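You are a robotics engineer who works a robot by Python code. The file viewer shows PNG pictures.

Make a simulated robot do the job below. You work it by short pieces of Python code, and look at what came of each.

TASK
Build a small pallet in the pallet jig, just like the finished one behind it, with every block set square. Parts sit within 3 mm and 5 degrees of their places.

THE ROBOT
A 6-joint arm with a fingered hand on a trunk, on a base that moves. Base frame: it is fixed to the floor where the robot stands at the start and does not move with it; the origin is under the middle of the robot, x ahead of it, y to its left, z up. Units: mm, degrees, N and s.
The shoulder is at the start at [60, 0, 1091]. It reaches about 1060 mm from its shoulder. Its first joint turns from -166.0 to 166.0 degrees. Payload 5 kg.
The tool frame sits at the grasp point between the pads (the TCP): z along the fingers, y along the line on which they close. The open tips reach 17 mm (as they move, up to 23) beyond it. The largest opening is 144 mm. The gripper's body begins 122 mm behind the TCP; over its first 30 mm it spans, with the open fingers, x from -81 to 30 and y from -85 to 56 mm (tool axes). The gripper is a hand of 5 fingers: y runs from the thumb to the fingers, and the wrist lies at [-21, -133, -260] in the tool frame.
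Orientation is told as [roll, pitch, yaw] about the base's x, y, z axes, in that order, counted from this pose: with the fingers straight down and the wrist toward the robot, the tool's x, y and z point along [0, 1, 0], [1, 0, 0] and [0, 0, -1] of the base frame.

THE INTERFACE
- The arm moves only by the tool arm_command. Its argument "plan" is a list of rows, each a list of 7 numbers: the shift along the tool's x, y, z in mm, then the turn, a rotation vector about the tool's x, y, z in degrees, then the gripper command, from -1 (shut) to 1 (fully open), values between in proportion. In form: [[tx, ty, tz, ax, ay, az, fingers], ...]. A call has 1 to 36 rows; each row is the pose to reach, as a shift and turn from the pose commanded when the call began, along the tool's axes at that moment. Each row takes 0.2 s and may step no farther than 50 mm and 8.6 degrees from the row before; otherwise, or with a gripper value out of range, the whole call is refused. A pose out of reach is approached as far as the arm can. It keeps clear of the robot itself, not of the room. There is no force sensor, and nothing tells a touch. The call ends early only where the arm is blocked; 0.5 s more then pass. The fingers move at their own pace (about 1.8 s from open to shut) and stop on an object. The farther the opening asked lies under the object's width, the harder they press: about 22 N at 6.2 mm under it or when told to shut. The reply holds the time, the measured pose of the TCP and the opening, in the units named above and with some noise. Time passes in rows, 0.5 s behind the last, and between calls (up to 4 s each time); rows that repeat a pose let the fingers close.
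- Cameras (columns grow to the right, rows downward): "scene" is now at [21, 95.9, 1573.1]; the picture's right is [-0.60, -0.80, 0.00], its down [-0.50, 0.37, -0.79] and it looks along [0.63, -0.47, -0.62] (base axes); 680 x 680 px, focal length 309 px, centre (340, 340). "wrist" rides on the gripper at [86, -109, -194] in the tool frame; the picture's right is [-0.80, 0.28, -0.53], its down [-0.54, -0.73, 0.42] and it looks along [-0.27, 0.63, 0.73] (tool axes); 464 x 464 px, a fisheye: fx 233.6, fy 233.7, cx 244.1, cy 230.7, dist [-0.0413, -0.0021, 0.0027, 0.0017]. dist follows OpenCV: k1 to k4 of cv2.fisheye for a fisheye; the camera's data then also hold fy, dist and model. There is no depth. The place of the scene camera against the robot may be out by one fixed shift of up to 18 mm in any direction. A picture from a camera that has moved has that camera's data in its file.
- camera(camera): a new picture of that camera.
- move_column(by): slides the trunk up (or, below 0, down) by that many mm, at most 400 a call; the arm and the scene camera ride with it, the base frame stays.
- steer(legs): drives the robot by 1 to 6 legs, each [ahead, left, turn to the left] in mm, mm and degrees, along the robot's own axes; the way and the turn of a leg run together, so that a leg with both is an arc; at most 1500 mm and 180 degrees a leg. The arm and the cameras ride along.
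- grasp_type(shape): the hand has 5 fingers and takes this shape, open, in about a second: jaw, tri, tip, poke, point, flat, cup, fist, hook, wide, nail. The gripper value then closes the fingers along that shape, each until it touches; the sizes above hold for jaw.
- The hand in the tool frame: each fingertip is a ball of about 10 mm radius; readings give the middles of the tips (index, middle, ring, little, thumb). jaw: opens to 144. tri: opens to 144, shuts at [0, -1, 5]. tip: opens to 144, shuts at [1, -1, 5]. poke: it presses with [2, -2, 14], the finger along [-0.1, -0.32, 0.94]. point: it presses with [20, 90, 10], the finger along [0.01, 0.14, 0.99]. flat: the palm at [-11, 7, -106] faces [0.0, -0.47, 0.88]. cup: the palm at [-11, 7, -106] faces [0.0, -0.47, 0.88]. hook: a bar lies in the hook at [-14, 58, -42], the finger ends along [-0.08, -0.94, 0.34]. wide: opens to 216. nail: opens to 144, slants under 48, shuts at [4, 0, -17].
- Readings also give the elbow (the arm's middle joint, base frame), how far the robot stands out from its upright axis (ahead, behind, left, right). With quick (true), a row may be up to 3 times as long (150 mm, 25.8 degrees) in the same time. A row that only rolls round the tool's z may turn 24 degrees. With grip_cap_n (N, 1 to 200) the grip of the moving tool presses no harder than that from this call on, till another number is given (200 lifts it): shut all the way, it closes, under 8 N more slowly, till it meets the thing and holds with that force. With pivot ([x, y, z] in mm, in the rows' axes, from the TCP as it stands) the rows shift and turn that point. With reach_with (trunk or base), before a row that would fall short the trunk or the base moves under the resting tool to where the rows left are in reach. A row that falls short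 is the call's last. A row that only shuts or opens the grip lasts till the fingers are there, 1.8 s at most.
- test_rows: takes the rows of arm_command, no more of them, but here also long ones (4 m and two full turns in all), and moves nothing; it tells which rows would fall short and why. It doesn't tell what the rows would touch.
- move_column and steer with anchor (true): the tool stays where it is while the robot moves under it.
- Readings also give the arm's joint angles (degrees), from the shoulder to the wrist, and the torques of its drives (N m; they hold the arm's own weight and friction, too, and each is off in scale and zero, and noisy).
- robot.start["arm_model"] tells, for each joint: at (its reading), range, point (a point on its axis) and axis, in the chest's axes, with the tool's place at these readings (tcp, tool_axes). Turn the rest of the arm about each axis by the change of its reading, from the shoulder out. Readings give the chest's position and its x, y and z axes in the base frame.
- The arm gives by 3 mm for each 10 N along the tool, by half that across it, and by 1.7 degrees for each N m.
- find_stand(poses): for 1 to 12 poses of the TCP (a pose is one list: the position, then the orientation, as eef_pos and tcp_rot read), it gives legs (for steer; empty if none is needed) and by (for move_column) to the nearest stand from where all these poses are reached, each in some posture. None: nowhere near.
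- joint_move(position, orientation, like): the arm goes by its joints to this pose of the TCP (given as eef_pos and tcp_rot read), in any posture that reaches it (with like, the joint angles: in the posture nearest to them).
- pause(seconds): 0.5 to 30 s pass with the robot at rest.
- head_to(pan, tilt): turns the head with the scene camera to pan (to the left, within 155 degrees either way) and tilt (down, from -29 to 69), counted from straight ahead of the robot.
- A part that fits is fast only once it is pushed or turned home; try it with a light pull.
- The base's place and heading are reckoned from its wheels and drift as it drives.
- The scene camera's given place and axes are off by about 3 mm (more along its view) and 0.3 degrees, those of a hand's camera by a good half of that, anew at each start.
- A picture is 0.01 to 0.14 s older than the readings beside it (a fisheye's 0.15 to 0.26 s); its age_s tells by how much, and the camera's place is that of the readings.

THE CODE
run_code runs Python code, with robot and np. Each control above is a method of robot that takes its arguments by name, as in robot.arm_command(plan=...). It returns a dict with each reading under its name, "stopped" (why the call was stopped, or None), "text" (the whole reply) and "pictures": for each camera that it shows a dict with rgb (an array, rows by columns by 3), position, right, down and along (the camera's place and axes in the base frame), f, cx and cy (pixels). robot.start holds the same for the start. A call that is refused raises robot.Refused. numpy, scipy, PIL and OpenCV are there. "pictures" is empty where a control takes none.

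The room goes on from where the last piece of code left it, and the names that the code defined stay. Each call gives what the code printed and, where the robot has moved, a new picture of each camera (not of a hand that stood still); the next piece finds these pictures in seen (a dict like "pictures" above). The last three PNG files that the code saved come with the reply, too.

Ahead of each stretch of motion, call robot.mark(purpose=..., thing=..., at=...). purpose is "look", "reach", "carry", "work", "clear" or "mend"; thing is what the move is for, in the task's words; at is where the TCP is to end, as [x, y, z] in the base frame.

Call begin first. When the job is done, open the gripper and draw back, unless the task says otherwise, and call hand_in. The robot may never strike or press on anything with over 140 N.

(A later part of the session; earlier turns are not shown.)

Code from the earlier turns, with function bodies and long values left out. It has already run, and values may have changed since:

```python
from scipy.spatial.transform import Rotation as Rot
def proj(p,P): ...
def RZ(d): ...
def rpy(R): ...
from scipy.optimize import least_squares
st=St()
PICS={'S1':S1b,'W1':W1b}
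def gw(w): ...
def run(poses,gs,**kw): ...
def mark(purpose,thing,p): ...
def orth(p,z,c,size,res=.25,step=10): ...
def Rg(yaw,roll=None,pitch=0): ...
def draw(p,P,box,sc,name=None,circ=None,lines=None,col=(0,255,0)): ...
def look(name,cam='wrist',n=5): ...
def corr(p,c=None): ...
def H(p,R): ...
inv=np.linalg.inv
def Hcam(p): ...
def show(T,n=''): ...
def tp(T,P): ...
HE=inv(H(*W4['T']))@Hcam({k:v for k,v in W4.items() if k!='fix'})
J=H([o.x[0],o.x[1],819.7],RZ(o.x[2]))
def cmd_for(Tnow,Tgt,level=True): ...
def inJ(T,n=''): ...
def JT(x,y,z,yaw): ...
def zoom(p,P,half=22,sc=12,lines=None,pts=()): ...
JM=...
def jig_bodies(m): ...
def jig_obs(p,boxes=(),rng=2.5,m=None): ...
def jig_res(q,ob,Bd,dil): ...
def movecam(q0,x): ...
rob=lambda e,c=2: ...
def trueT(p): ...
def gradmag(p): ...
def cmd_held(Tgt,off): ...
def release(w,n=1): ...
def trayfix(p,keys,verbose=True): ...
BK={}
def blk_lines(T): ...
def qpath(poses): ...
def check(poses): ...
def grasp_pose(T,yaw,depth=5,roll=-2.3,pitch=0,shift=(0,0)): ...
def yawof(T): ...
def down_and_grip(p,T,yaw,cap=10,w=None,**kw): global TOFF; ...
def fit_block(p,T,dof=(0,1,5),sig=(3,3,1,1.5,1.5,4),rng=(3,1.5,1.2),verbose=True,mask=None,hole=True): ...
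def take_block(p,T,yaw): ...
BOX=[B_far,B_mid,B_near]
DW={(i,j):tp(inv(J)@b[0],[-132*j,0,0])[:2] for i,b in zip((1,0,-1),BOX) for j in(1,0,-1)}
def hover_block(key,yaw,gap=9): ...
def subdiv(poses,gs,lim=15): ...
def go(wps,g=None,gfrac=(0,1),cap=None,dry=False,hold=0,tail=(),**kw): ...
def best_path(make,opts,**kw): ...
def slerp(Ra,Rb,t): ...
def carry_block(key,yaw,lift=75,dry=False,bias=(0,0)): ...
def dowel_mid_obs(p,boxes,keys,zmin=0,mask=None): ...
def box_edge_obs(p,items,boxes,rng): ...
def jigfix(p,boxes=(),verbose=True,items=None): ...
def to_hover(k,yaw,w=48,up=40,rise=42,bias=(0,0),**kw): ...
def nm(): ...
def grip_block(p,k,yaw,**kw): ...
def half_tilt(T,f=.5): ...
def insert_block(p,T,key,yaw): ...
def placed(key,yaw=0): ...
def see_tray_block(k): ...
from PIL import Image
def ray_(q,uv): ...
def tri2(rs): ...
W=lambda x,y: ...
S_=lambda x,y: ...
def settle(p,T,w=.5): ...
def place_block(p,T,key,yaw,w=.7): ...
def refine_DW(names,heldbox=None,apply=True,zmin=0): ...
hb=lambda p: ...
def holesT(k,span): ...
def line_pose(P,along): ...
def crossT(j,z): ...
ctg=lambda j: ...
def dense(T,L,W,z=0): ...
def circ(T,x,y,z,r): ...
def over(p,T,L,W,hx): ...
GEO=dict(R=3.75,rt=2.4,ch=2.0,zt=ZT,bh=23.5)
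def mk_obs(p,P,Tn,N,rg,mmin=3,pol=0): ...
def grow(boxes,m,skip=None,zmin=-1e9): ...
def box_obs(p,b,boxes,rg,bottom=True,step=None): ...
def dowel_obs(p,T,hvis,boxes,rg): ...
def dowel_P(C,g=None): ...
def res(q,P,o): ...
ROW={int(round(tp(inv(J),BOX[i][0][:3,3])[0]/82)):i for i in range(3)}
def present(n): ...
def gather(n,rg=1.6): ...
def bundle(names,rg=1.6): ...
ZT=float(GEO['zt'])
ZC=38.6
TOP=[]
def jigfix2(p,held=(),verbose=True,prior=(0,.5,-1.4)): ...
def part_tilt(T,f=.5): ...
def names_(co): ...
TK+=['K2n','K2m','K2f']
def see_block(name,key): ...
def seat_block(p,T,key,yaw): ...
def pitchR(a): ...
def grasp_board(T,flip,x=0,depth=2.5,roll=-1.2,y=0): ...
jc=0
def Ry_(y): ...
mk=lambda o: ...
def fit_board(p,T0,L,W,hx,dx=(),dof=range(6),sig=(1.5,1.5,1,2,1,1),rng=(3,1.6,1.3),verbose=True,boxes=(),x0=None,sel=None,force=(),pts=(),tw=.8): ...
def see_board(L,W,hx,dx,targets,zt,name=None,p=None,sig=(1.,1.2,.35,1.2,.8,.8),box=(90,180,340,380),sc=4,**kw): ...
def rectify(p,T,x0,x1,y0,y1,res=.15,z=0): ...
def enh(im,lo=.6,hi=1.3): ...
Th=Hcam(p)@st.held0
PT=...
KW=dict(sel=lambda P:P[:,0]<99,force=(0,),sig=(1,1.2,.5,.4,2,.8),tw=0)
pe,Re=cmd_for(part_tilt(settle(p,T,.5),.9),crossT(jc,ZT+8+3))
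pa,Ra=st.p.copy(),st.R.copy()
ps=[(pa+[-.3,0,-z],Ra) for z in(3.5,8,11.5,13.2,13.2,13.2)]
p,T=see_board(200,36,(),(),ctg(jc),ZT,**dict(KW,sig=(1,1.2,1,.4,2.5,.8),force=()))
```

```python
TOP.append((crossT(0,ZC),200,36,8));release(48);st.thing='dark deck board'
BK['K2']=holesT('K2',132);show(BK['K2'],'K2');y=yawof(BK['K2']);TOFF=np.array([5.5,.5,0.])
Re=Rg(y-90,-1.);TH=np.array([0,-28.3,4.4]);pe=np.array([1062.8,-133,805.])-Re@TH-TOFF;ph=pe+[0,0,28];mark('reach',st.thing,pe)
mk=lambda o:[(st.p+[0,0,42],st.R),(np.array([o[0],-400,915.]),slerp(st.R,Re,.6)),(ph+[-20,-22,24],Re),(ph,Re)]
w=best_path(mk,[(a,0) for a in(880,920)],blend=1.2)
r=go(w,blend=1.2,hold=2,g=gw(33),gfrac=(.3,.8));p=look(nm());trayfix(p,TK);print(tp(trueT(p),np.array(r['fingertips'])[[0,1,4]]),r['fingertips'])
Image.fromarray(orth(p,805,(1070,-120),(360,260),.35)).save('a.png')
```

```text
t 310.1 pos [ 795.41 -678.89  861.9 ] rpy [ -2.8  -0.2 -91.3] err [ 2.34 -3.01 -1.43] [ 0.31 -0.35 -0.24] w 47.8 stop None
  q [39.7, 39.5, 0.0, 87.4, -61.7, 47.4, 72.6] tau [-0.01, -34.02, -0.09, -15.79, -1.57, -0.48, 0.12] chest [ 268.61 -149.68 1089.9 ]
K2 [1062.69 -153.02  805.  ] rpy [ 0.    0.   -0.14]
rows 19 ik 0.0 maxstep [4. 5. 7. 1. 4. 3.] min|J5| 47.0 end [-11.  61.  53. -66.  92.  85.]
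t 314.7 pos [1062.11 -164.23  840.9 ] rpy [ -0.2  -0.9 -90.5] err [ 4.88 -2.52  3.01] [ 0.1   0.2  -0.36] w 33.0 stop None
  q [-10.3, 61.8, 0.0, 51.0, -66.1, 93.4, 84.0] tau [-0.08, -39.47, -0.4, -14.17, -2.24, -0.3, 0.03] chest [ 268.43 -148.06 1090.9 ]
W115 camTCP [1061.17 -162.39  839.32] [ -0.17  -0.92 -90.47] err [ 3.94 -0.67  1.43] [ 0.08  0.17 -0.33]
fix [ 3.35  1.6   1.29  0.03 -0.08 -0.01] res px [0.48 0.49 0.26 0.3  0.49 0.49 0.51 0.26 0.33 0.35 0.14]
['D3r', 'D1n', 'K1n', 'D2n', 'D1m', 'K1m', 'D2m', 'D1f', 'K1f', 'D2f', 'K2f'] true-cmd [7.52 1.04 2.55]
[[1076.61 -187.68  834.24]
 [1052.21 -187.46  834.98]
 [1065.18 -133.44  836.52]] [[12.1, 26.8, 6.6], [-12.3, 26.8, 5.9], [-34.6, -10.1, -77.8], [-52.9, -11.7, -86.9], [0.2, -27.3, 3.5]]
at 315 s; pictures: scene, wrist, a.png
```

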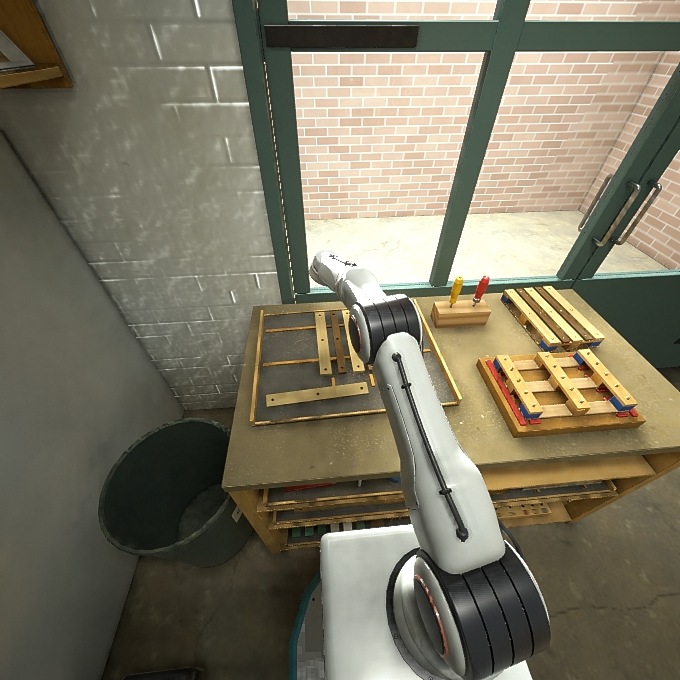

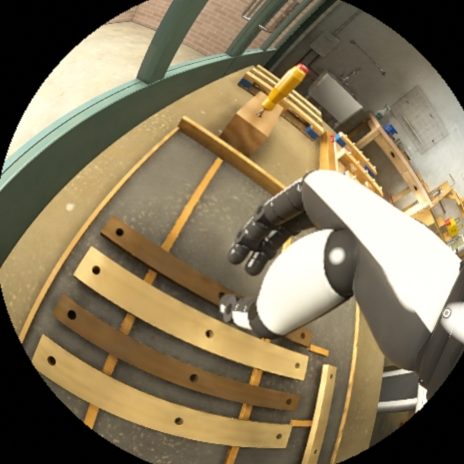

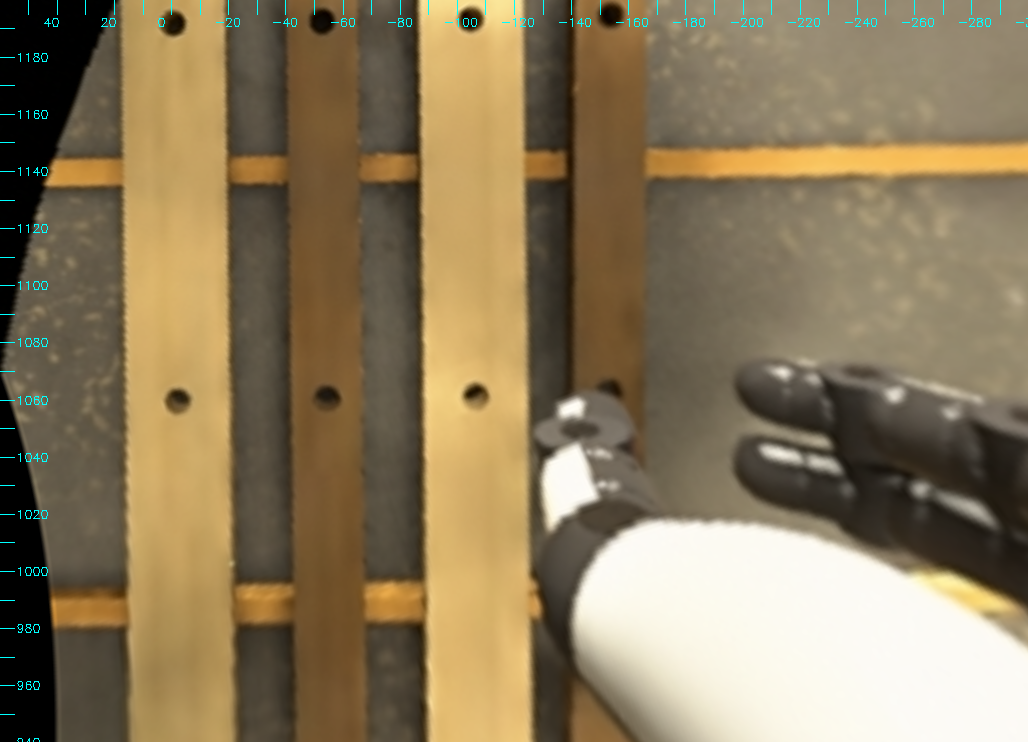

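```python
s=look('S_c3','scene');Image.fromarray(s['rgb']).crop((460,270,660,450)).resize((1000,900),Image.BICUBIC).save('b.png')
pa,Ra=st.p.copy(),st.R.copy()
seq=[(0,-8),(.4,-17),(.4,-22),(.4,-23.3),(-3,-23.3),(-9,-23),(-15,-23),(-15,-23),(-11,-24.5),(-9,-28),(-9,-30.7),(-9,-30.7),(-9,-30.7)]
ps=[(pa+[-1.3,dv,dz],Ra) for dv,dz in seq];assert check(ps);r=run(ps,[st.g]*len(ps))
for s_ in 'nmf':TK.remove('K2'+s_)
p=look(nm());trayfix(p,TK);print(tp(trueT(p),np.array(r['fingertips'])[[0,1,4]]))
Image.fromarray(orth(p,805,(1070,-150),(360,160),.35)).save('a.png')
```

```text
rows 13 ik 0.0 maxstep [0. 1. 3. 0. 2. 2.] min|J5| 89.0 end [-10.  63.  54. -65.  89.  88.]
t 317.4 pos [1059.55 -173.69  808.5 ] rpy [ -0.2  -0.9 -90.5] err [ 3.62 -2.97  1.31] [ 0.1   0.2  -0.36] w 33.1 stop None
  q [-9.7, 63.6, 0.0, 52.3, -65.2, 89.8, 86.9] tau [0.14, -39.99, -0.56, -15.07, -2.12, -0.19, 0.18] chest [ 268.43 -148.06 1091.  ]
W116 camTCP [1060.88 -171.29  808.25] [ -0.09  -0.89 -90.5 ] err [ 4.95 -0.57  1.05] [ 0.11  0.09 -0.36]
fix [ 1.97  0.65  0.08 -0.01 -0.06 -0.02] res px [0.78 0.4  0.36 0.4  0.55 0.28 0.64 0.39 0.54]
['D3r', 'D1n', 'K1n', 'D2n', 'D1m', 'K1m', 'D2m', 'K1f', 'D2f'] true-cmd [7.07 0.08 1.07]
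[[1074.86 -197.65  802.07]
 [1050.46 -197.42  802.79]
 [1062.76 -142.41  803.72]]
at 317 s; pictures: scene, wrist, b.png, a.png
```

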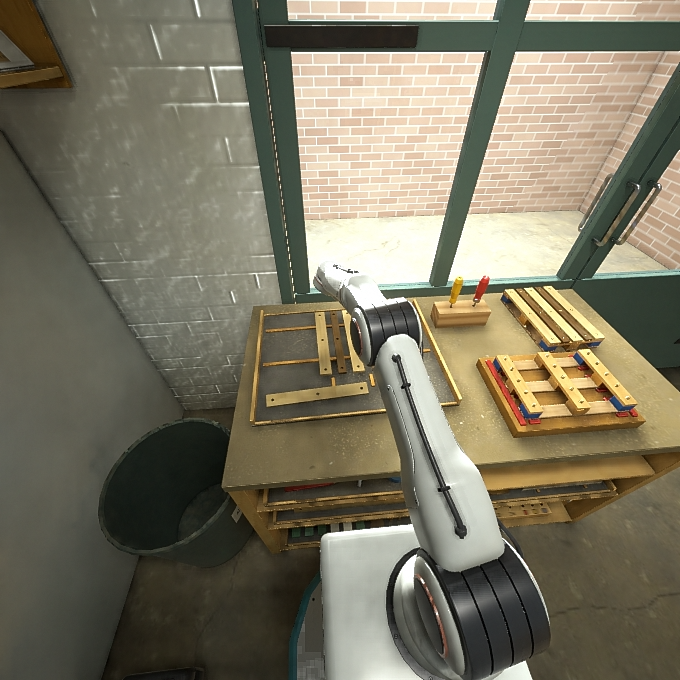

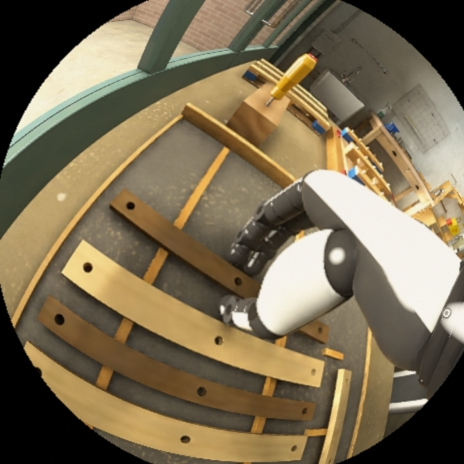

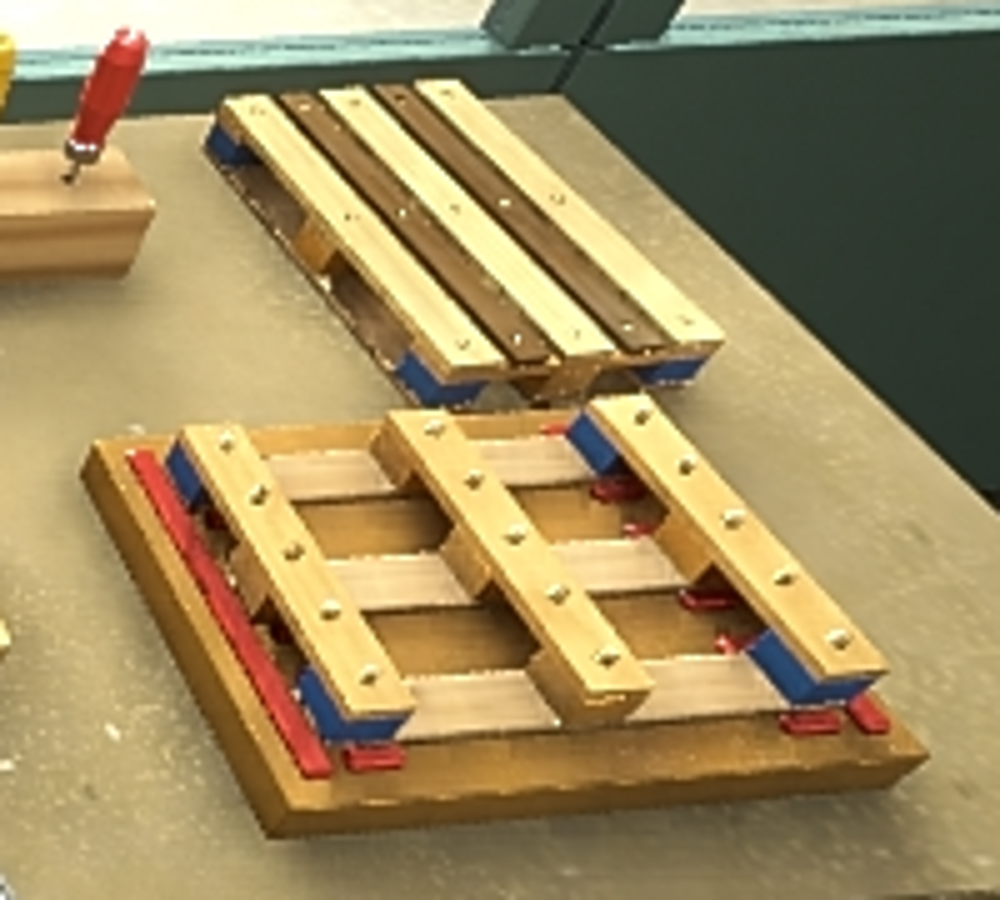

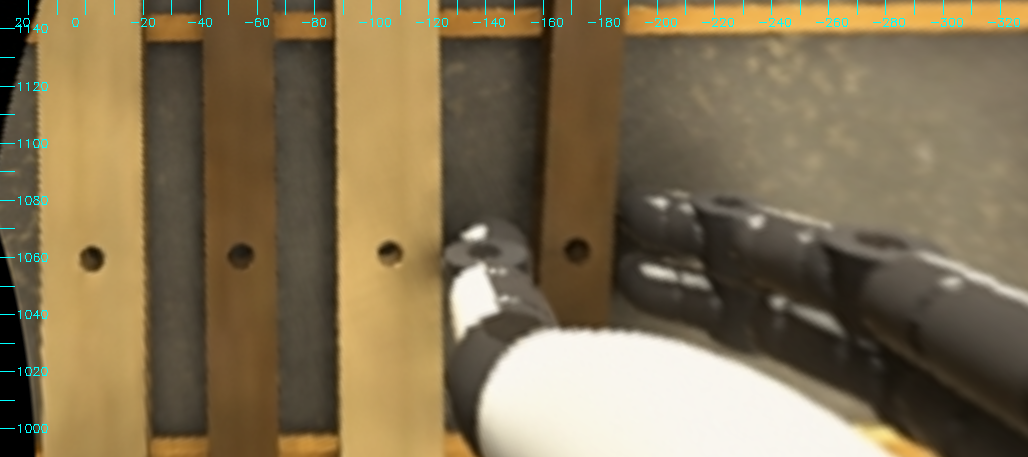

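```python
T=fit_board(p,H([1062.3,-171.7,805],RZ(-2.8)),300,24,(0,132),dof=(0,1,5),sig=(3,3,1,1,1,2));show(T,'K2');BK['K2']=T
TOFF=np.array([6.8,.3,-.3]);pe,Re=grasp_board(T,-1,0,.5,roll=-1.);print(pe-st.p)
r=run([(pe,Re)]*3,[st.g,st.g,-1],grip_cap_n=14);print(r['fingertips'])
q=look(nm());trayfix(q,TK);print(tp(trueT(q),np.array(r['fingertips'])[[0,1,4]]))
DH=(-132,0,132)
T=fit_board(q,T,300,24,DH,dof=(0,1,5),sig=(3,3,1,1,1,2));show(T,'K2');st.held=inv(Hcam(q))@T;st.held0=st.held.copy();show(HE@st.held,'in tool')
draw(q,[],(100,175,345,355),4,'a.png',lines=[dense(T,300,24)]+[circ(T,x,0,0,4.5) for x in DH]);
Tf=fit_board(q,T,300,24,DH,sig=(3,3,2,3,2,2))
```

```text
board fit [-0.19 -0.16 -0.32  0.35 -0.17] sd [0.1  0.09 0.05] {'s': (62, 0.23), 't': (36, 0.29), 'h0': (16, 0.13), 'h132': (16, 0.1)}
K2 [1062.1  -171.85  805.  ] rpy [ 0.    0.   -3.12]
[-0.66 -2.04  2.62]
t 319.4 pos [1057.   -175.61  810.3 ] rpy [ -0.2  -0.9 -93.2] err [ 1.73 -2.85  0.49] [ 0.11  0.19 -0.09] w 19.8 stop None
  q [-9.5, 64.7, 0.0, 50.0, -65.7, 92.9, 86.8] tau [-0.16, -39.81, -0.07, -15.38, -2.22, -0.03, 0.12] chest [ 268.53 -148.03 1090.9 ]
[[13.2, 17.4, 6.8], [-12.4, 18.0, 5.7], [-34.6, -10.0, -86.4], [-50.8, -10.4, -94.9], [-0.3, -22.7, 3.3]]
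W117 camTCP [1058.94 -174.45  810.19] [ -0.13  -1.04 -93.23] err [ 3.67 -1.69  0.38] [-0.04  0.13 -0.11]
fix [ 2.31  1.39 -0.17  0.   -0.05  0.02] res px [0.3  0.16 0.3  0.65 0.61 0.17 0.94 0.48 0.35]
['D3r', 'D1n', 'K1n', 'D2n', 'D1m', 'K1m', 'D2m', 'K1f', 'D2f'] true-cmd [ 6.2  -0.32  0.13]
[[1073.66 -191.31  803.44]
 [1048.07 -190.45  804.59]
 [1062.43 -150.46  806.23]]
board fit [ 0.22 -0.88 -0.32  0.39 -0.18] sd [0.1  0.1  0.06] {'s': (63, 0.18), 't': (34, 0.41), 'h0': (16, 0.08), 'h132': (16, 0.1)}
K2 [1062.27 -172.74  805.  ] rpy [ 0.    0.   -3.43]
in tool [ 0.79 -0.47  4.93] rpy [-178.96    0.07    0.22]
board fit [  0.61   0.12   0.97 -13.92   0.86  -0.37  -0.6   -0.39] sd [0.13 0.18 0.25 1.35 0.15 0.08] {'s': (69, 0.21), 'h0': (16, 0.13), 'h132': (16, 0.22)}
at 319 s; pictures: scene, wrist, a.png
```

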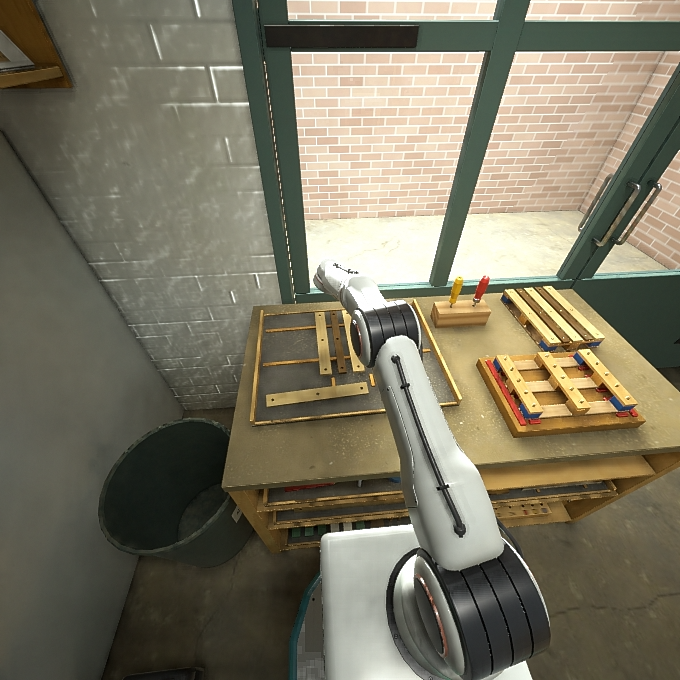

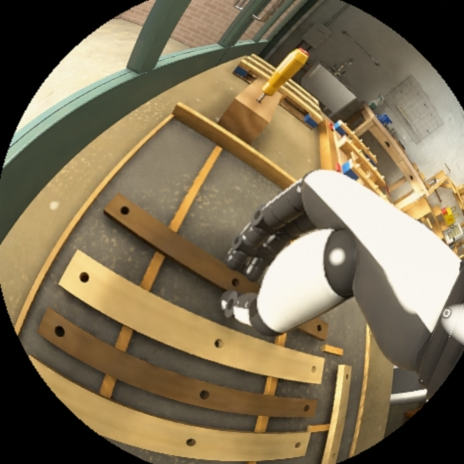

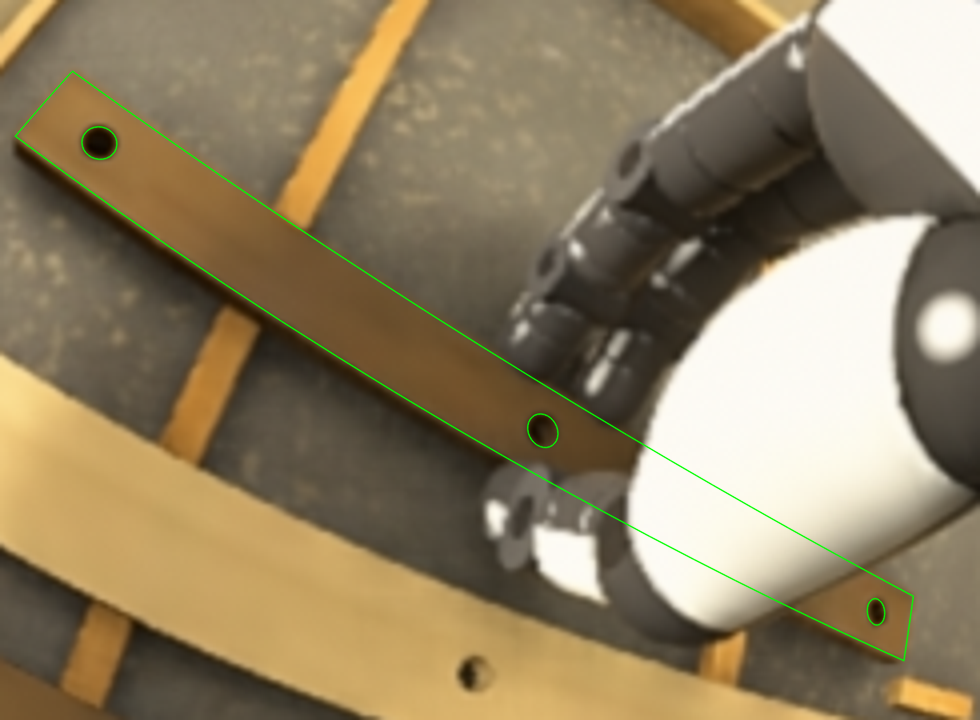

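```python
WD=24.8
T=fit_board(q,T,300,WD,DH,dof=(0,1,5),sig=(3,3,1,1,1,2),force=DH);st.held=inv(Hcam(q))@T;st.held0=st.held.copy()
Tf=fit_board(q,T,300,WD,DH,sig=(3,3,2,.5,2,2),force=DH)
ZD=ZC+8
def short_dowels(i): 
    by={int(round(tp(inv(J),b[0][:3,3])[1]/132)):b[0] for b in TOP[:3]};return [tp(inv(J)@by[j],[41*i,0,0])[:2] for j in(-1,0,1)]
def deck_pts(u): return short_dowels(np.sign(u)) if abs(u)==41 else [DW[(u//82,j)] for j in(-1,0,1)]
def deckT(u,z):
    c,y=line_pose(deck_pts(u),0);return JT(*c,z,y)
dtg=lambda u:list(zip(DH,deck_pts(u)))
ud=41;pe,Re=cmd_held(deckT(ud,ZD+8+12),-np.array([.8,1.2,-2.]));print(pe,rpy(Re))
mk=lambda o:[(st.p+[0,0,16],st.R),(st.p+[0,-3,62],Ry_(-90)),(np.array([o[0],o[1],o[3]]),Ry_(o[2])),(np.array([930,-440,930.]),Ry_(max(o[2],-5))),(pe+[10,24,18],Re),(pe,Re)]
opts=[(u,v,a,z) for u,v in((1070,-260),(1040,-300)) for a in(-30,-15,-5) for z in(920,950)]
w=best_path(mk,opts,blend=1.2,wmax=8.3);ps=go(w,blend=1.2,hold=3,dry=True,wmax=8.3)
def ends(ps,L=300):
    A=np.array([tp(H(*x)@HE@st.held,[[s_,0,0] for s_ in np.linspace(-L/2,L/2,13)]) for x in ps]).reshape(-1,3)
    print('nearest to screwdrivers',np.hypot(A[:,0]-1135,A[:,1]-np.clip(A[:,1],-560,-476)).min().round(0),'max u',A[:,0].max().round(0))
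ends(ps);print([(x[0].round(0).tolist(),round(rpy(x[1])[2])) for x in ps])
```

```text
board fit [-0.04  0.09 -0.02  0.27 -0.18] sd [0.09 0.07 0.04] {'s': (74, 0.09), 't': (35, 0.15), 'h-132': (16, 0.12), 'h0': (16, 0.08), 'h132': (16, 0.13)}
board fit [ 0.13 -0.03 -0.02 -0.23  0.16 -0.08  0.26 -0.19] sd [0.12 0.13 0.21 0.41 0.11 0.07] {'s': (74, 0.11), 't': (35, 0.14), 'h-132': (16, 0.09), 'h0': (16, 0.09), 'h132': (16, 0.12)}
[ 821.79 -676.84  893.24] [-0.07 -1.04 -0.66]
rows 29 ik 0.0 maxstep [ 5.  6.  7. 11.  9. 15.] min|J5| 24.0 end [ 57.  44.  75.  30.  55. -98.]
nearest to screwdrivers 131.0 max u 1206.0
[([1055.0, -173.0, 824.0], -93), ([1055.0, -175.0, 855.0], -91), ([1057.0, -184.0, 879.0], -83), ([1058.0, -193.0, 888.0], -75), ([1060.0, -202.0, 896.0], -67), ([1061.0, -211.0, 905.0], -59), ([1063.0, -220.0, 913.0], -51), ([1065.0, -229.0, 921.0], -42), ([1066.0, -238.0, 930.0], -34), ([1068.0, -247.0, 938.0], -26), ([1068.0, -253.0, 942.0], -22), ([1068.0, -259.0, 946.0], -18), ([1057.0, -274.0, 947.0], -16), ([1047.0, -290.0, 947.0], -13), ([1022.0, -322.0, 943.0], -12), ([996.0, -355.0, 939.0], -10), ([971.0, -387.0, 936.0], -8), ([946.0, -419.0, 932.0], -6), ([924.0, -454.0, 929.0], -5), ([907.0, -491.0, 926.0], -4), ([890.0, -528.0, 922.0], -3), ([872.0, -565.0, 919.0], -2), ([855.0, -602.0, 916.0], -2), ([838.0, -639.0, 911.0], -1), ([827.0, -665.0, 901.0], -1), ([822.0, -677.0, 893.0], -1), ([822.0, -677.0, 893.0], -1), ([822.0, -677.0, 893.0], -1), ([822.0, -677.0, 893.0], -1)]
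at 319 s; pictures: none, as the robot has not moved
```

```python
mark('carry',st.thing,pe-[0,0,18]);r=go(w,blend=1.2,hold=3,wmax=8.3)
DK=dict(force=DH,sig=(1,1.5,1,1.5,2,1),box=(85,160,355,370),sc=4)
p,T=see_board(300,WD,DH,(),dtg(ud),ZD,**DK)
draw(p,[],(85,120,355,380),4,'b.png');
```

```text
rows 29 ik 0.0 maxstep [ 5.  6.  7. 11.  9. 15.] min|J5| 24.0 end [ 57.  44.  75.  30.  55. -98.]
t 326.3 pos [ 821.22 -678.89  892.6 ] rpy [-0.1 -1.1 -0.9] err [-0.57 -2.05 -0.64] [-0.03 -0.06 -0.24] w 19.4 stop None
  q [56.3, 44.2, 0.0, 75.0, 30.2, 54.5, -98.1] tau [-1.23, -35.76, -0.01, -16.6, 1.84, 0.37, 0.16] chest [ 267.62 -150.19 1090.3 ]
W118 camTCP [ 822.37 -675.9   891.59] [ 0.05 -1.17 -0.93] err [ 0.57  0.94 -1.66] [ 0.12 -0.14 -0.27]
board fit [ 0.26  0.06 -0.42 -0.42 -0.87  0.41  0.18 -0.09] sd [0.14 0.14 0.24 0.68 0.13 0.08] {'s': (74, 0.08), 't': (33, 0.07), 'h-132': (16, 0.25), 'h0': (10, 0.08), 'h132': (11, 0.26)}
jigfix [-1.82 -0.12 -1.86  0.06  0.07  0.01] {'b': (179, 0.35), 'd': (55, 0.37), 'g': (42, 0.23)} sd [0.27 0.26 0.15] true-cmd [-1.49  1.06 -3.74]
board [38.92  0.11 64.44] rpy [-0.48 -1.05 90.15]
bottom holes - dowel tips [[-1.9, 0.3, 7.4], [-2.3, 0.2, 9.8], [-2.6, 0.2, 12.3]] [[13.2, 17.4, 6.8], [-12.4, 18.0, 5.7], [-36.0, -6.5, -92.8], [-52.6, -7.4, -100.0], [-0.3, -22.7, 3.3]]
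at 326 s; pictures: scene, wrist, a.png, b.png
```

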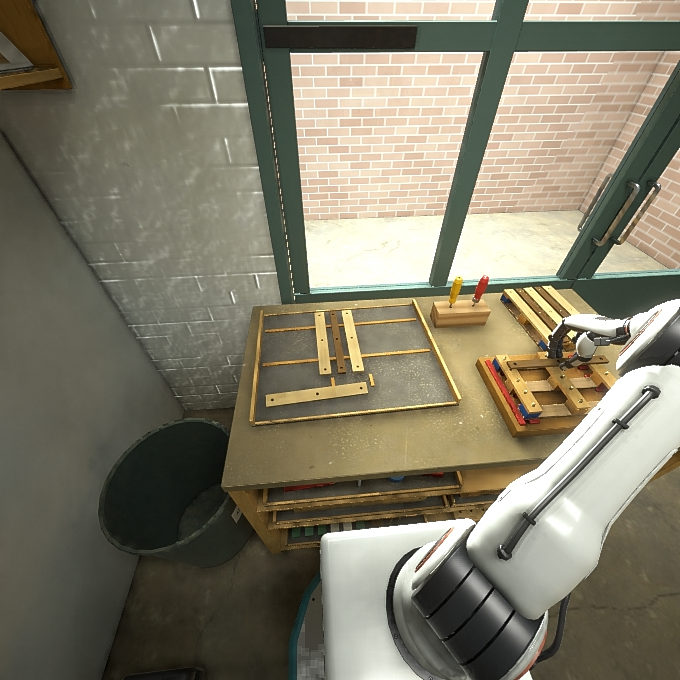

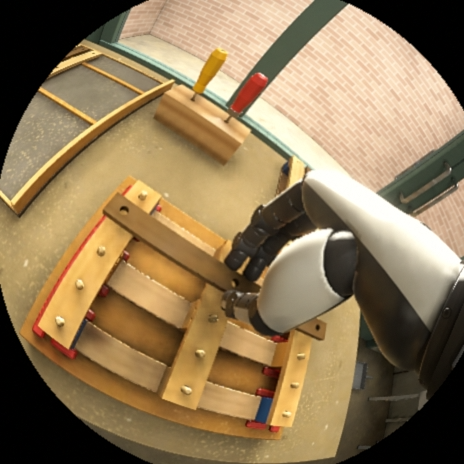

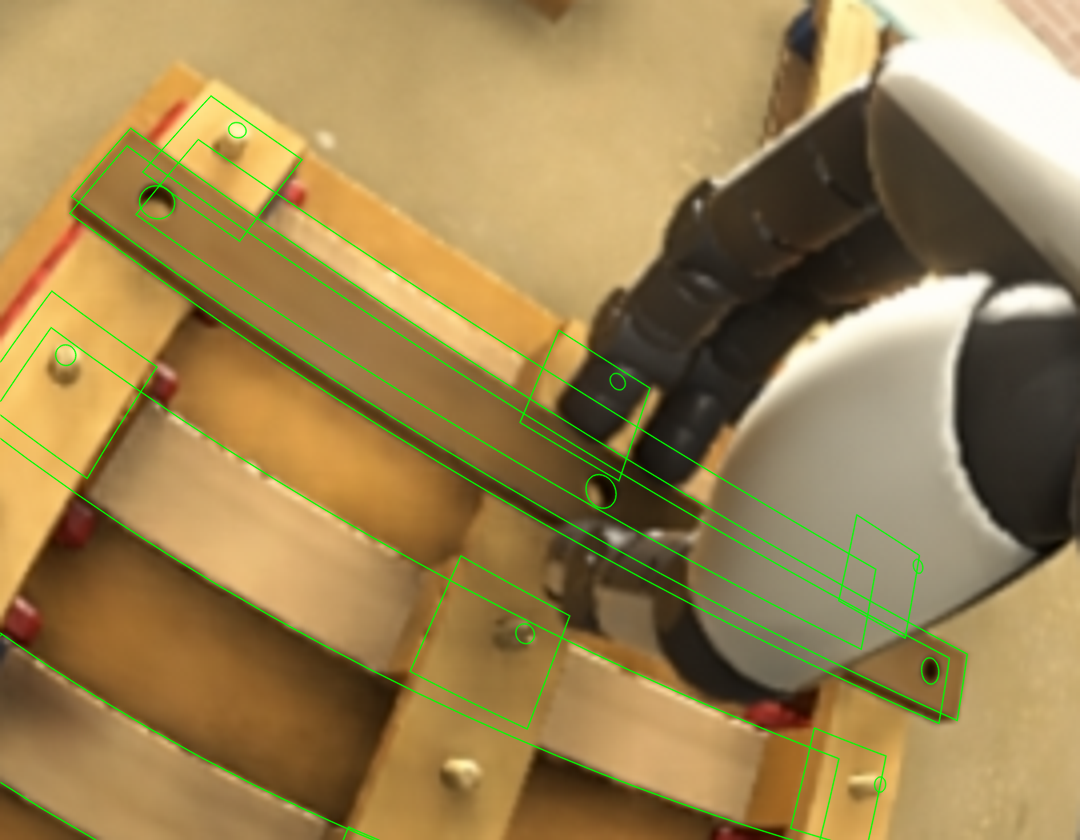

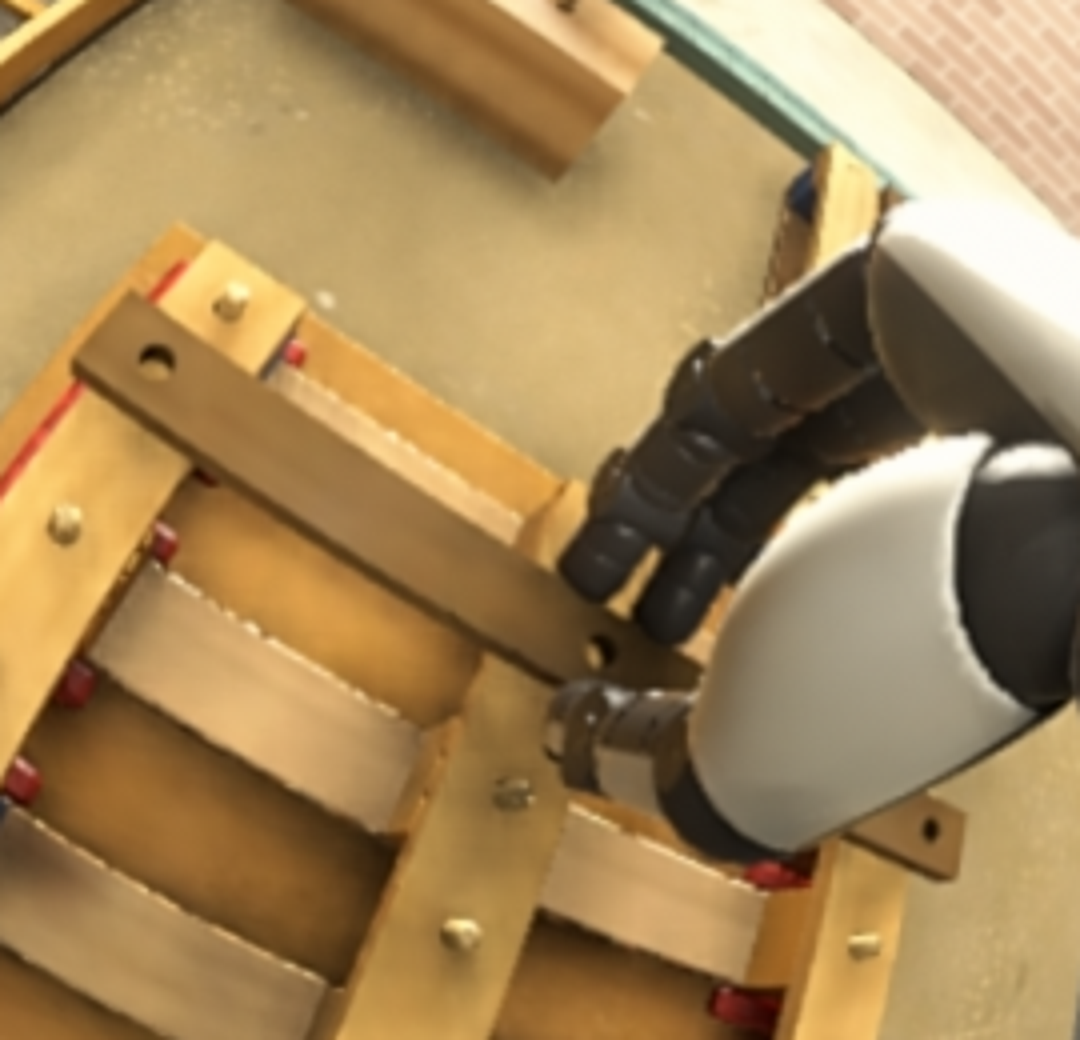

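```python
COL={int(round(tp(inv(J),b[0][:3,3])[1]/132)):i for i,b in enumerate(TOP[:3])};GEO['sh']=8.
def bundle2(spec,rg=1.8):
    """spec: name -> (columns laid, held box)"""
    D=[];Bd=jig_bodies(JM)
    for n,(cols,held) in spec.items():
        p=PICS[n];tops=[TOP[COL[j]] for j in cols];bx=BOX+tops+TOP[3:]*(int(n[1:])>=LAST)+[held]
        near=lambda P:(lambda a:abs(a[0])<held[1]/2+3 and abs(a[1])<held[2]/2+3)(tp(inv(held[0]),P))
        cov=lambda P:any((lambda a:abs(a[0])<l/2 and abs(a[1])<w_/2)(tp(inv(A),P)) for A,l,w_,h in TOP[3:]*(int(n[1:])>=LAST))
        d=dict(p=p,q0=corr({k:v for k,v in p.items() if k!='fix'}),g=jig_obs(p,bx,rg),b={i:box_obs(p,BOX[ROW[i]],bx,rg) for i in ROW},c={j:box_obs(p,TOP[COL[j]],bx,rg,step=7) for j in cols},d={},s={})
        for k in DW:
            Td=JT(*DW[k],ZT,0)
            if not near(Td[:3,3]) and not cov(Td[:3,3]):d['d'][k]=dowel_obs(p,Td,8 if k[1] in cols else 16,bx,rg)
        for j in cols:
            for i in(-1,1):
                Td=TOP[COL[j]][0]@H([41*i,0,GEO['sh']],np.eye(3))
                if not near(Td[:3,3]) and not cov(Td[:3,3]):d['s'][(i,j)]=dowel_obs(p,Td,7,bx,rg)
        D.append(d)
    n0=18+7
    def unpack(x):
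        Ts={i:JT(82*i,0,0,0)@H([*x[3*i+3:3*i+5],0],RZ(np.degrees(x[3*i+5]/132)))@inv(JT(82*i,0,0,0)) for i in ROW};G=x[18:25]
        Tc={j:TOP[COL[j]][0]@H([*x[12+3*j:14+3*j],G[2]],RZ(np.degrees(x[14+3*j]/82))) for j in COL};return Ts,Tc,G
    def f(x,det=False):
        Ts,Tc,G=unpack(x);R=[];dd=[]
        for m,d in enumerate(D):
            c=x[n0+6*m:n0+6*m+6];q=movecam(d['q0'],c);r=dict(g=[jig_res(q,d['g'],Bd,JM['dil'])])
            r['b']=[res(q,tp(Ts[i]@BOX[ROW[i]][0],o['P']),o)-np.where(o['fr'],GEO['dil_fr'],GEO['dil_b']) for i,o in d['b'].items() if o and len(o['P'])]
            r['c']=[res(q,tp(Tc[j],o['P']),o)-np.where(o['fr'],G[3],G[4]) for j,o in d['c'].items() if o and len(o['P'])]
            r['d']=[res(q,tp(Ts[k[0]]@JT(*DW[k],ZT+G[0],0),dowel_P(o['C'])),o)-G[5] for k,o in d['d'].items() if o and len(o['C'])]
            r['s']=[res(q,tp(Tc[k[1]]@H([(41+G[6])*k[0],0,GEO['sh']+G[1]],np.eye(3)),dowel_P(o['C'])),o)-G[5] for k,o in d['s'].items() if o and len(o['C'])]
            r={a:np.concatenate(b) if b else np.zeros(0) for a,b in r.items()};dd.append(r)
            R+=[rob(r['g']/.35),rob(r['b']/.7),rob(r['c']/.45),rob(r['d']/.4),rob(r['s']/.4),(c[:3]-[0,.5,-1.3])/2,(c[3:]-[0,0,-.03])/.08]
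        if det:return dd
        return np.concatenate(R+[x[:18]/1,G/.8])
    o=least_squares(f,np.r_[np.zeros(n0),np.concatenate([d['p']['fix'] for d in D])],max_nfev=10);x=o.x;Ts,Tc,G=unpack(x)
    print('rows',x[:9].round(2),'cols',x[9:18].round(2),'zt,sh,zc,dil_fr,dil,dil_d,d41',G.round(2))
    for m,(n,r) in enumerate(zip(spec,f(x,True))):print(n,x[n0+6*m:n0+6*m+6],{a:(len(b),round(float(np.median(np.abs(b))),2)) for a,b in r.items() if len(b)});D[m]['p']['fix']=x[n0+6*m:n0+6*m+6].copy()
    for k in DW:DW[k]=tp(inv(J)@Ts[k[0]]@J,[*DW[k],0])[:2]
    for i in ROW:b=BOX[ROW[i]];BOX[ROW[i]]=(Ts[i]@b[0],)+b[1:]
    for j in COL:TOP[COL[j]]=(Tc[j],200,36,8);inJ(Tc[j],j)
    print({k:v.round(1) for k,v in DW.items()});return G
LAST=10**6
hB=lambda n:(Hcam(PICS[n])@inv(HE)@H([-1,2,0],Rot.from_euler('xyz',[180,0,90],degrees=True).as_matrix()),36,36,24)
hC=lambda n:(Hcam(PICS[n])@st.held1,200,36,8)
SP={'W104':((-1,1),hB('W104')),'W107':((-1,1),hB('W107')),'W111':((-1,1),hC('W111')),'W114':((-1,1),hC('W114')),'W118':((-1,0,1),(T,300,WD,8))}
G=bundle2(SP,2.)
```

```text
rows [ 0.51 -0.1  -0.05  0.35  0.49 -0.38  0.15 -0.1   0.11] cols [ 0.62  0.57  0.53  0.73  0.57 -0.18 -0.09  0.6   0.3 ] zt,sh,zc,dil_fr,dil,dil_d,d41 [ 0.28  0.33  0.47 -0.29  0.32 -0.18 -0.21]
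W104 [-1.45  0.95 -1.08  0.04 -0.   -0.05] {'g': (37, 0.13), 'b': (53, 0.44), 'c': (79, 0.14), 'd': (37, 0.56), 's': (17, 0.49)}
W107 [-0.38  1.19 -0.99  0.02  0.1  -0.  ] {'g': (16, 0.32), 'b': (53, 0.41), 'c': (89, 0.32), 'd': (47, 0.43), 's': (17, 0.49)}
W111 [-1.05  0.94 -1.16  0.01 -0.12 -0.07] {'g': (45, 0.09), 'b': (66, 0.13), 'c': (106, 0.18), 'd': (34, 0.3), 's': (24, 0.43)}
W114 [-0.4   1.65 -1.76  0.04 -0.16  0.01] {'g': (44, 0.09), 'b': (67, 0.19), 'c': (105, 0.21), 'd': (35, 0.24), 's': (25, 0.36)}
W118 [-1.91  0.08 -1.36  0.03  0.03  0.02] {'g': (41, 0.14), 'b': (67, 0.25), 'c': (149, 0.25), 'd': (53, 0.54), 's': (24, 0.51)}
-1 [   0.86 -131.38   39.07] rpy [0.  0.  0.3]
1 [  0.19 132.66  39.07] rpy [0.   0.   0.14]
0 [ 0.99  0.63 39.07] rpy [ 0.    0.   -0.19]
{(1, 1): array([ 82.4, 132. ]), (1, 0): array([82.6, -0. ]), (1, -1): array([  82.8, -132. ]), (0, 1): array([  0.6, 132.3]), (0, 0): array([0.6, 0.3]), (0, -1): array([   0.5, -131.7]), (-1, 1): array([-80.9, 132.2]), (-1, 0): array([-81.4,   0.2]), (-1, -1): array([ -81.8, -131.8])}
at 326 s; pictures: none, as the robot has not moved
```

```python
ZC=38.9;ZD=46.9
for j in COL:b=TOP[COL[j]];Tn=b[0].copy();Tn[2,3]=J[2,3]+ZC;TOP[COL[j]]=(Tn,200,36,8)
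p,T=see_board(300,WD,DH,(),dtg(ud),ZD,p=p,**DK)
JM0=np.array([-.3,1.2]);pe,Re=cmd_for(part_tilt(settle(p,T,.6),.9),deckT(ud,ZD+8+2.5));print(pe-st.p,rpy(Re))
go([(pe,Re)],vmax=4,ease=False,hold=3)
p,T=see_board(300,WD,DH,(),dtg(ud),ZD,**DK)
def holeview(p,T,u,zt,name='b.png'):
    ims=[zoom(p,tp(T,[x,0,0]),14,12,lines=[circ(T,x,0,0,4.5),circ(J,*t,zt,2.5)]) for x,t in dtg(u)[::-1]];im2=[zoom(p,tp(T,[x,0,0]),14,12) for x,t in dtg(u)[::-1]]
    Image.fromarray(np.vstack([np.hstack(ims),np.hstack(im2)])).save(name)
holeview(p,T,ud,ZD)
```

```text
board fit [ 0.26  0.06 -0.42 -0.42 -0.87  0.41  0.18 -0.09] sd [0.14 0.14 0.24 0.68 0.13 0.08] {'s': (74, 0.08), 't': (33, 0.07), 'h-132': (16, 0.25), 'h0': (10, 0.08), 'h132': (11, 0.26)}
jigfix [-1.22  0.29 -2.04  0.01  0.12  0.01] {'b': (180, 0.26), 'd': (55, 0.52), 'g': (41, 0.21)} sd [0.27 0.25 0.15] true-cmd [-1.04  1.31 -3.94]
board [39.36  0.37 64.24] rpy [-0.44 -1.   90.15]
bottom holes - dowel tips [[-2.1, -0.3, 7.0], [-2.6, 0.0, 9.3], [-2.1, -0.3, 11.7]] [[13.2, 17.4, 6.8], [-12.4, 18.0, 5.7], [-36.0, -6.5, -92.8], [-52.6, -7.4, -100.0], [-0.3, -22.7, 3.3]]
[ 1.92  0.51 -6.81] [-0.97 -0.8  -0.64]
rows 5 ik 0.0 maxstep [0. 0. 0. 0. 1. 0.] min|J5| 53.0 end [ 56.  44.  76.  31.  53. -98.]
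t 327.7 pos [ 823.79 -677.38  887.8 ] rpy [-0.8 -0.9 -0.9] err [ 0.08 -1.04  1.37] [ 0.17 -0.11 -0.26] w 19.4 stop None
  q [55.9, 44.4, 0.0, 75.4, 30.6, 53.0, -98.1] tau [-0.17, -36.43, -0.36, -15.84, 1.98, 0.19, 0.07] chest [ 267.71 -150.16 1090.3 ]
W119 camTCP [ 824.84 -676.07  885.78] [-0.77 -0.95 -0.93] err [ 1.13  0.27 -0.65] [ 0.2  -0.16 -0.29]
board fit [ 0.3   0.1  -0.42 -0.38 -0.87  0.4   0.17 -0.1 ] sd [0.14 0.14 0.23 0.68 0.13 0.08] {'s': (74, 0.07), 't': (33, 0.05), 'h-132': (16, 0.24), 'h0': (10, 0.1), 'h132': (11, 0.23)}
jigfix [-0.52  0.86 -1.33  0.02  0.07  0.03] {'b': (179, 0.27), 'd': (56, 0.35), 'g': (42, 0.21)} sd [0.26 0.24 0.14] true-cmd [ 0.41  1.25 -2.15]
board [42.68  0.82 59.21] rpy [-0.22 -0.19 90.14]
bottom holes - dowel tips [[1.2, -0.0, 3.9], [0.7, 0.4, 4.3], [1.2, 0.1, 4.8]] [[13.2, 17.4, 6.8], [-12.4, 18.0, 5.7], [-36.0, -6.5, -92.8], [-52.6, -7.4, -100.0], [-0.3, -22.7, 3.3]]
at 328 s; pictures: scene, wrist, a.png, b.png
```

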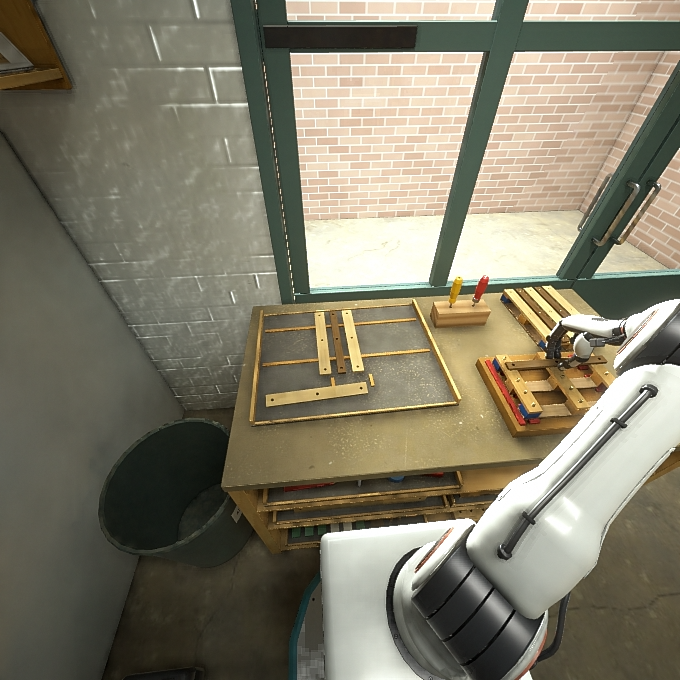

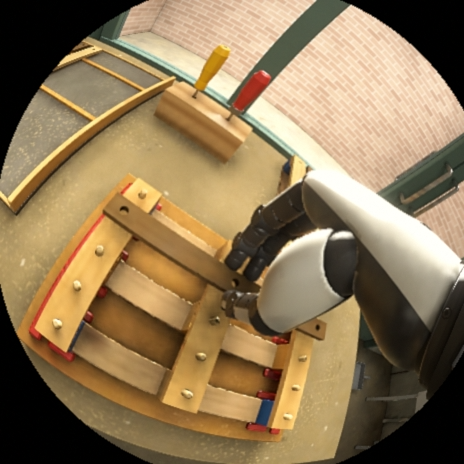

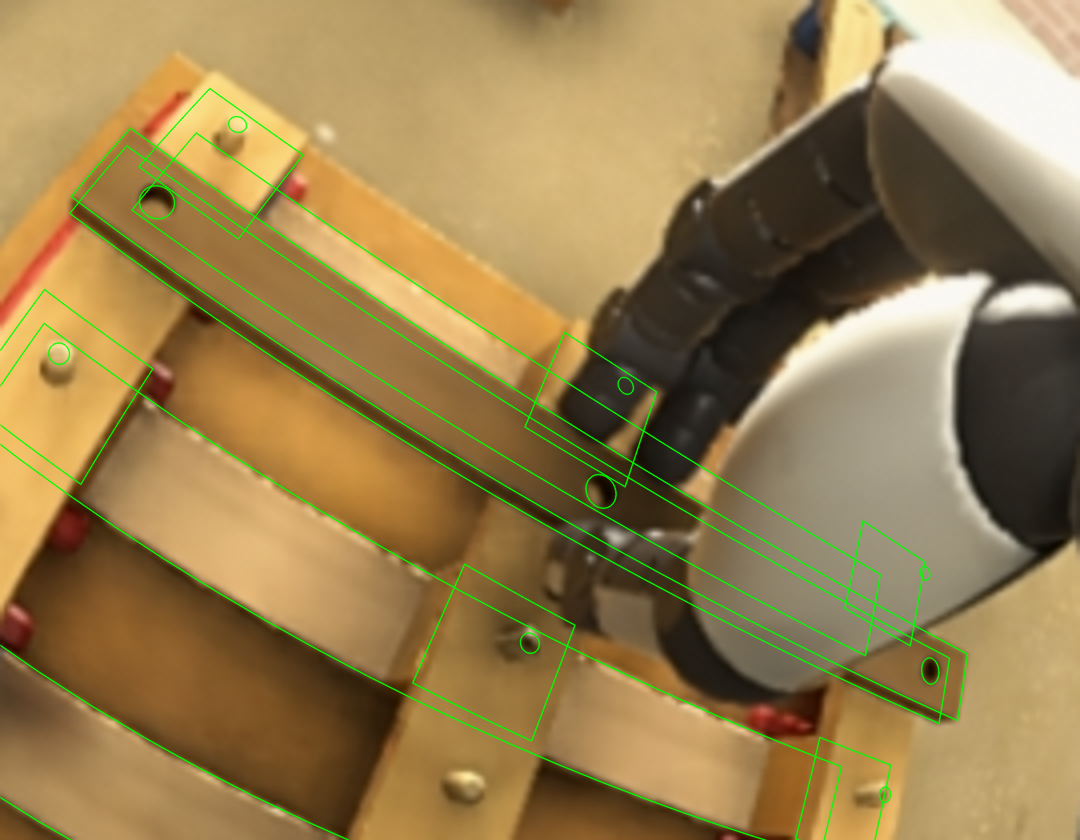

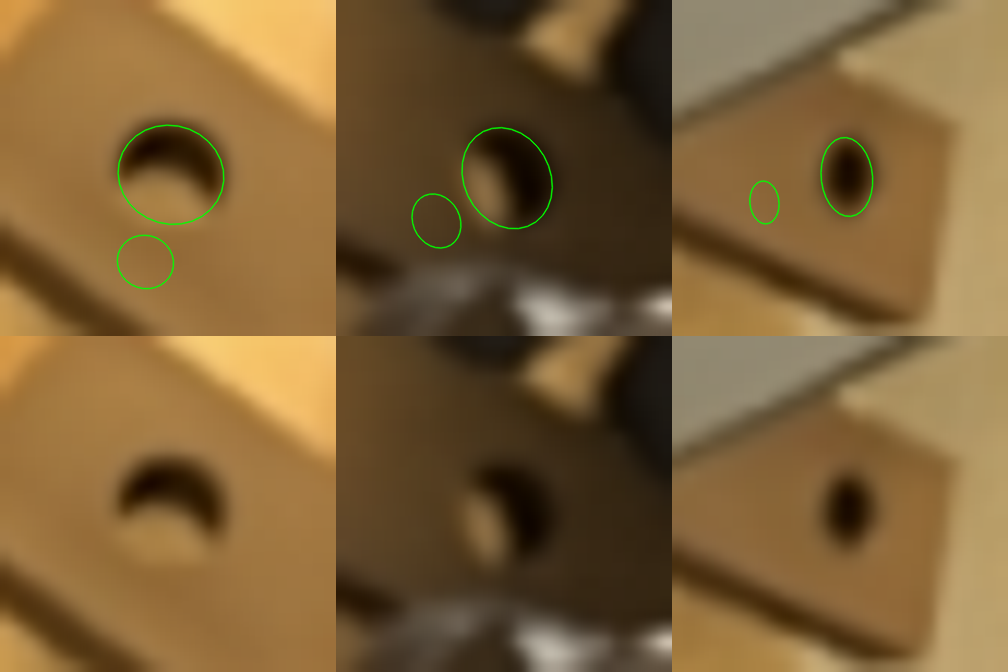

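```python
pa,Ra=st.p.copy(),RZ(0)@st.R
ps=[(pa+[-.8,-.1,-z],Ra) for z in(2,4,6,7.8,9,9,9)]
r=run(ps,[-1]*len(ps));p,T=see_board(300,WD,DH,(),dtg(ud),ZD,**DK);holeview(p,T,ud,ZD)
```

```text
t 329.3 pos [ 822.55 -679.84  877.3 ] rpy [-0.8 -0.8 -0.9] err [-0.36 -3.41 -0.13] [ 0.17 -0.01 -0.26] w 19.4 stop None
  q [55.9, 45.2, 0.0, 75.4, 31.2, 52.4, -98.6] tau [0.34, -34.32, -0.32, -14.74, 1.54, 0.41, 0.14] chest [ 267.59 -150.09 1090.3 ]
W120 camTCP [ 823.66 -676.67  876.83] [-0.78 -0.96 -0.85] err [ 0.75 -0.24 -0.61] [ 0.19 -0.17 -0.2 ]
board fit [ 0.48 -0.03 -0.73 -0.64 -0.78  0.25  0.21  0.12] sd [0.13 0.14 0.23 0.66 0.12 0.08] {'s': (75, 0.07), 't': (32, 0.03), 'h-132': (10, 0.08), 'h0': (13, 0.13), 'h132': (16, 0.05)}
jigfix [ 0.19  0.9  -1.25  0.02  0.08 -0.01] {'b': (175, 0.33), 'd': (54, 0.49), 'g': (41, 0.16)} sd [0.25 0.23 0.14] true-cmd [ 0.62  0.71 -2.04]
board [42.22  0.35 50.01] rpy [-0.48 -0.1  90.03]
bottom holes - dowel tips [[0.5, -0.5, -5.1], [0.3, -0.1, -4.9], [1.0, -0.4, -4.7]] [[13.2, 17.4, 6.8], [-12.4, 18.0, 5.7], [-36.0, -6.5, -92.8], [-52.6, -7.4, -100.0], [-0.3, -22.7, 3.3]]
at 329 s; pictures: scene, wrist, a.png, b.png
```

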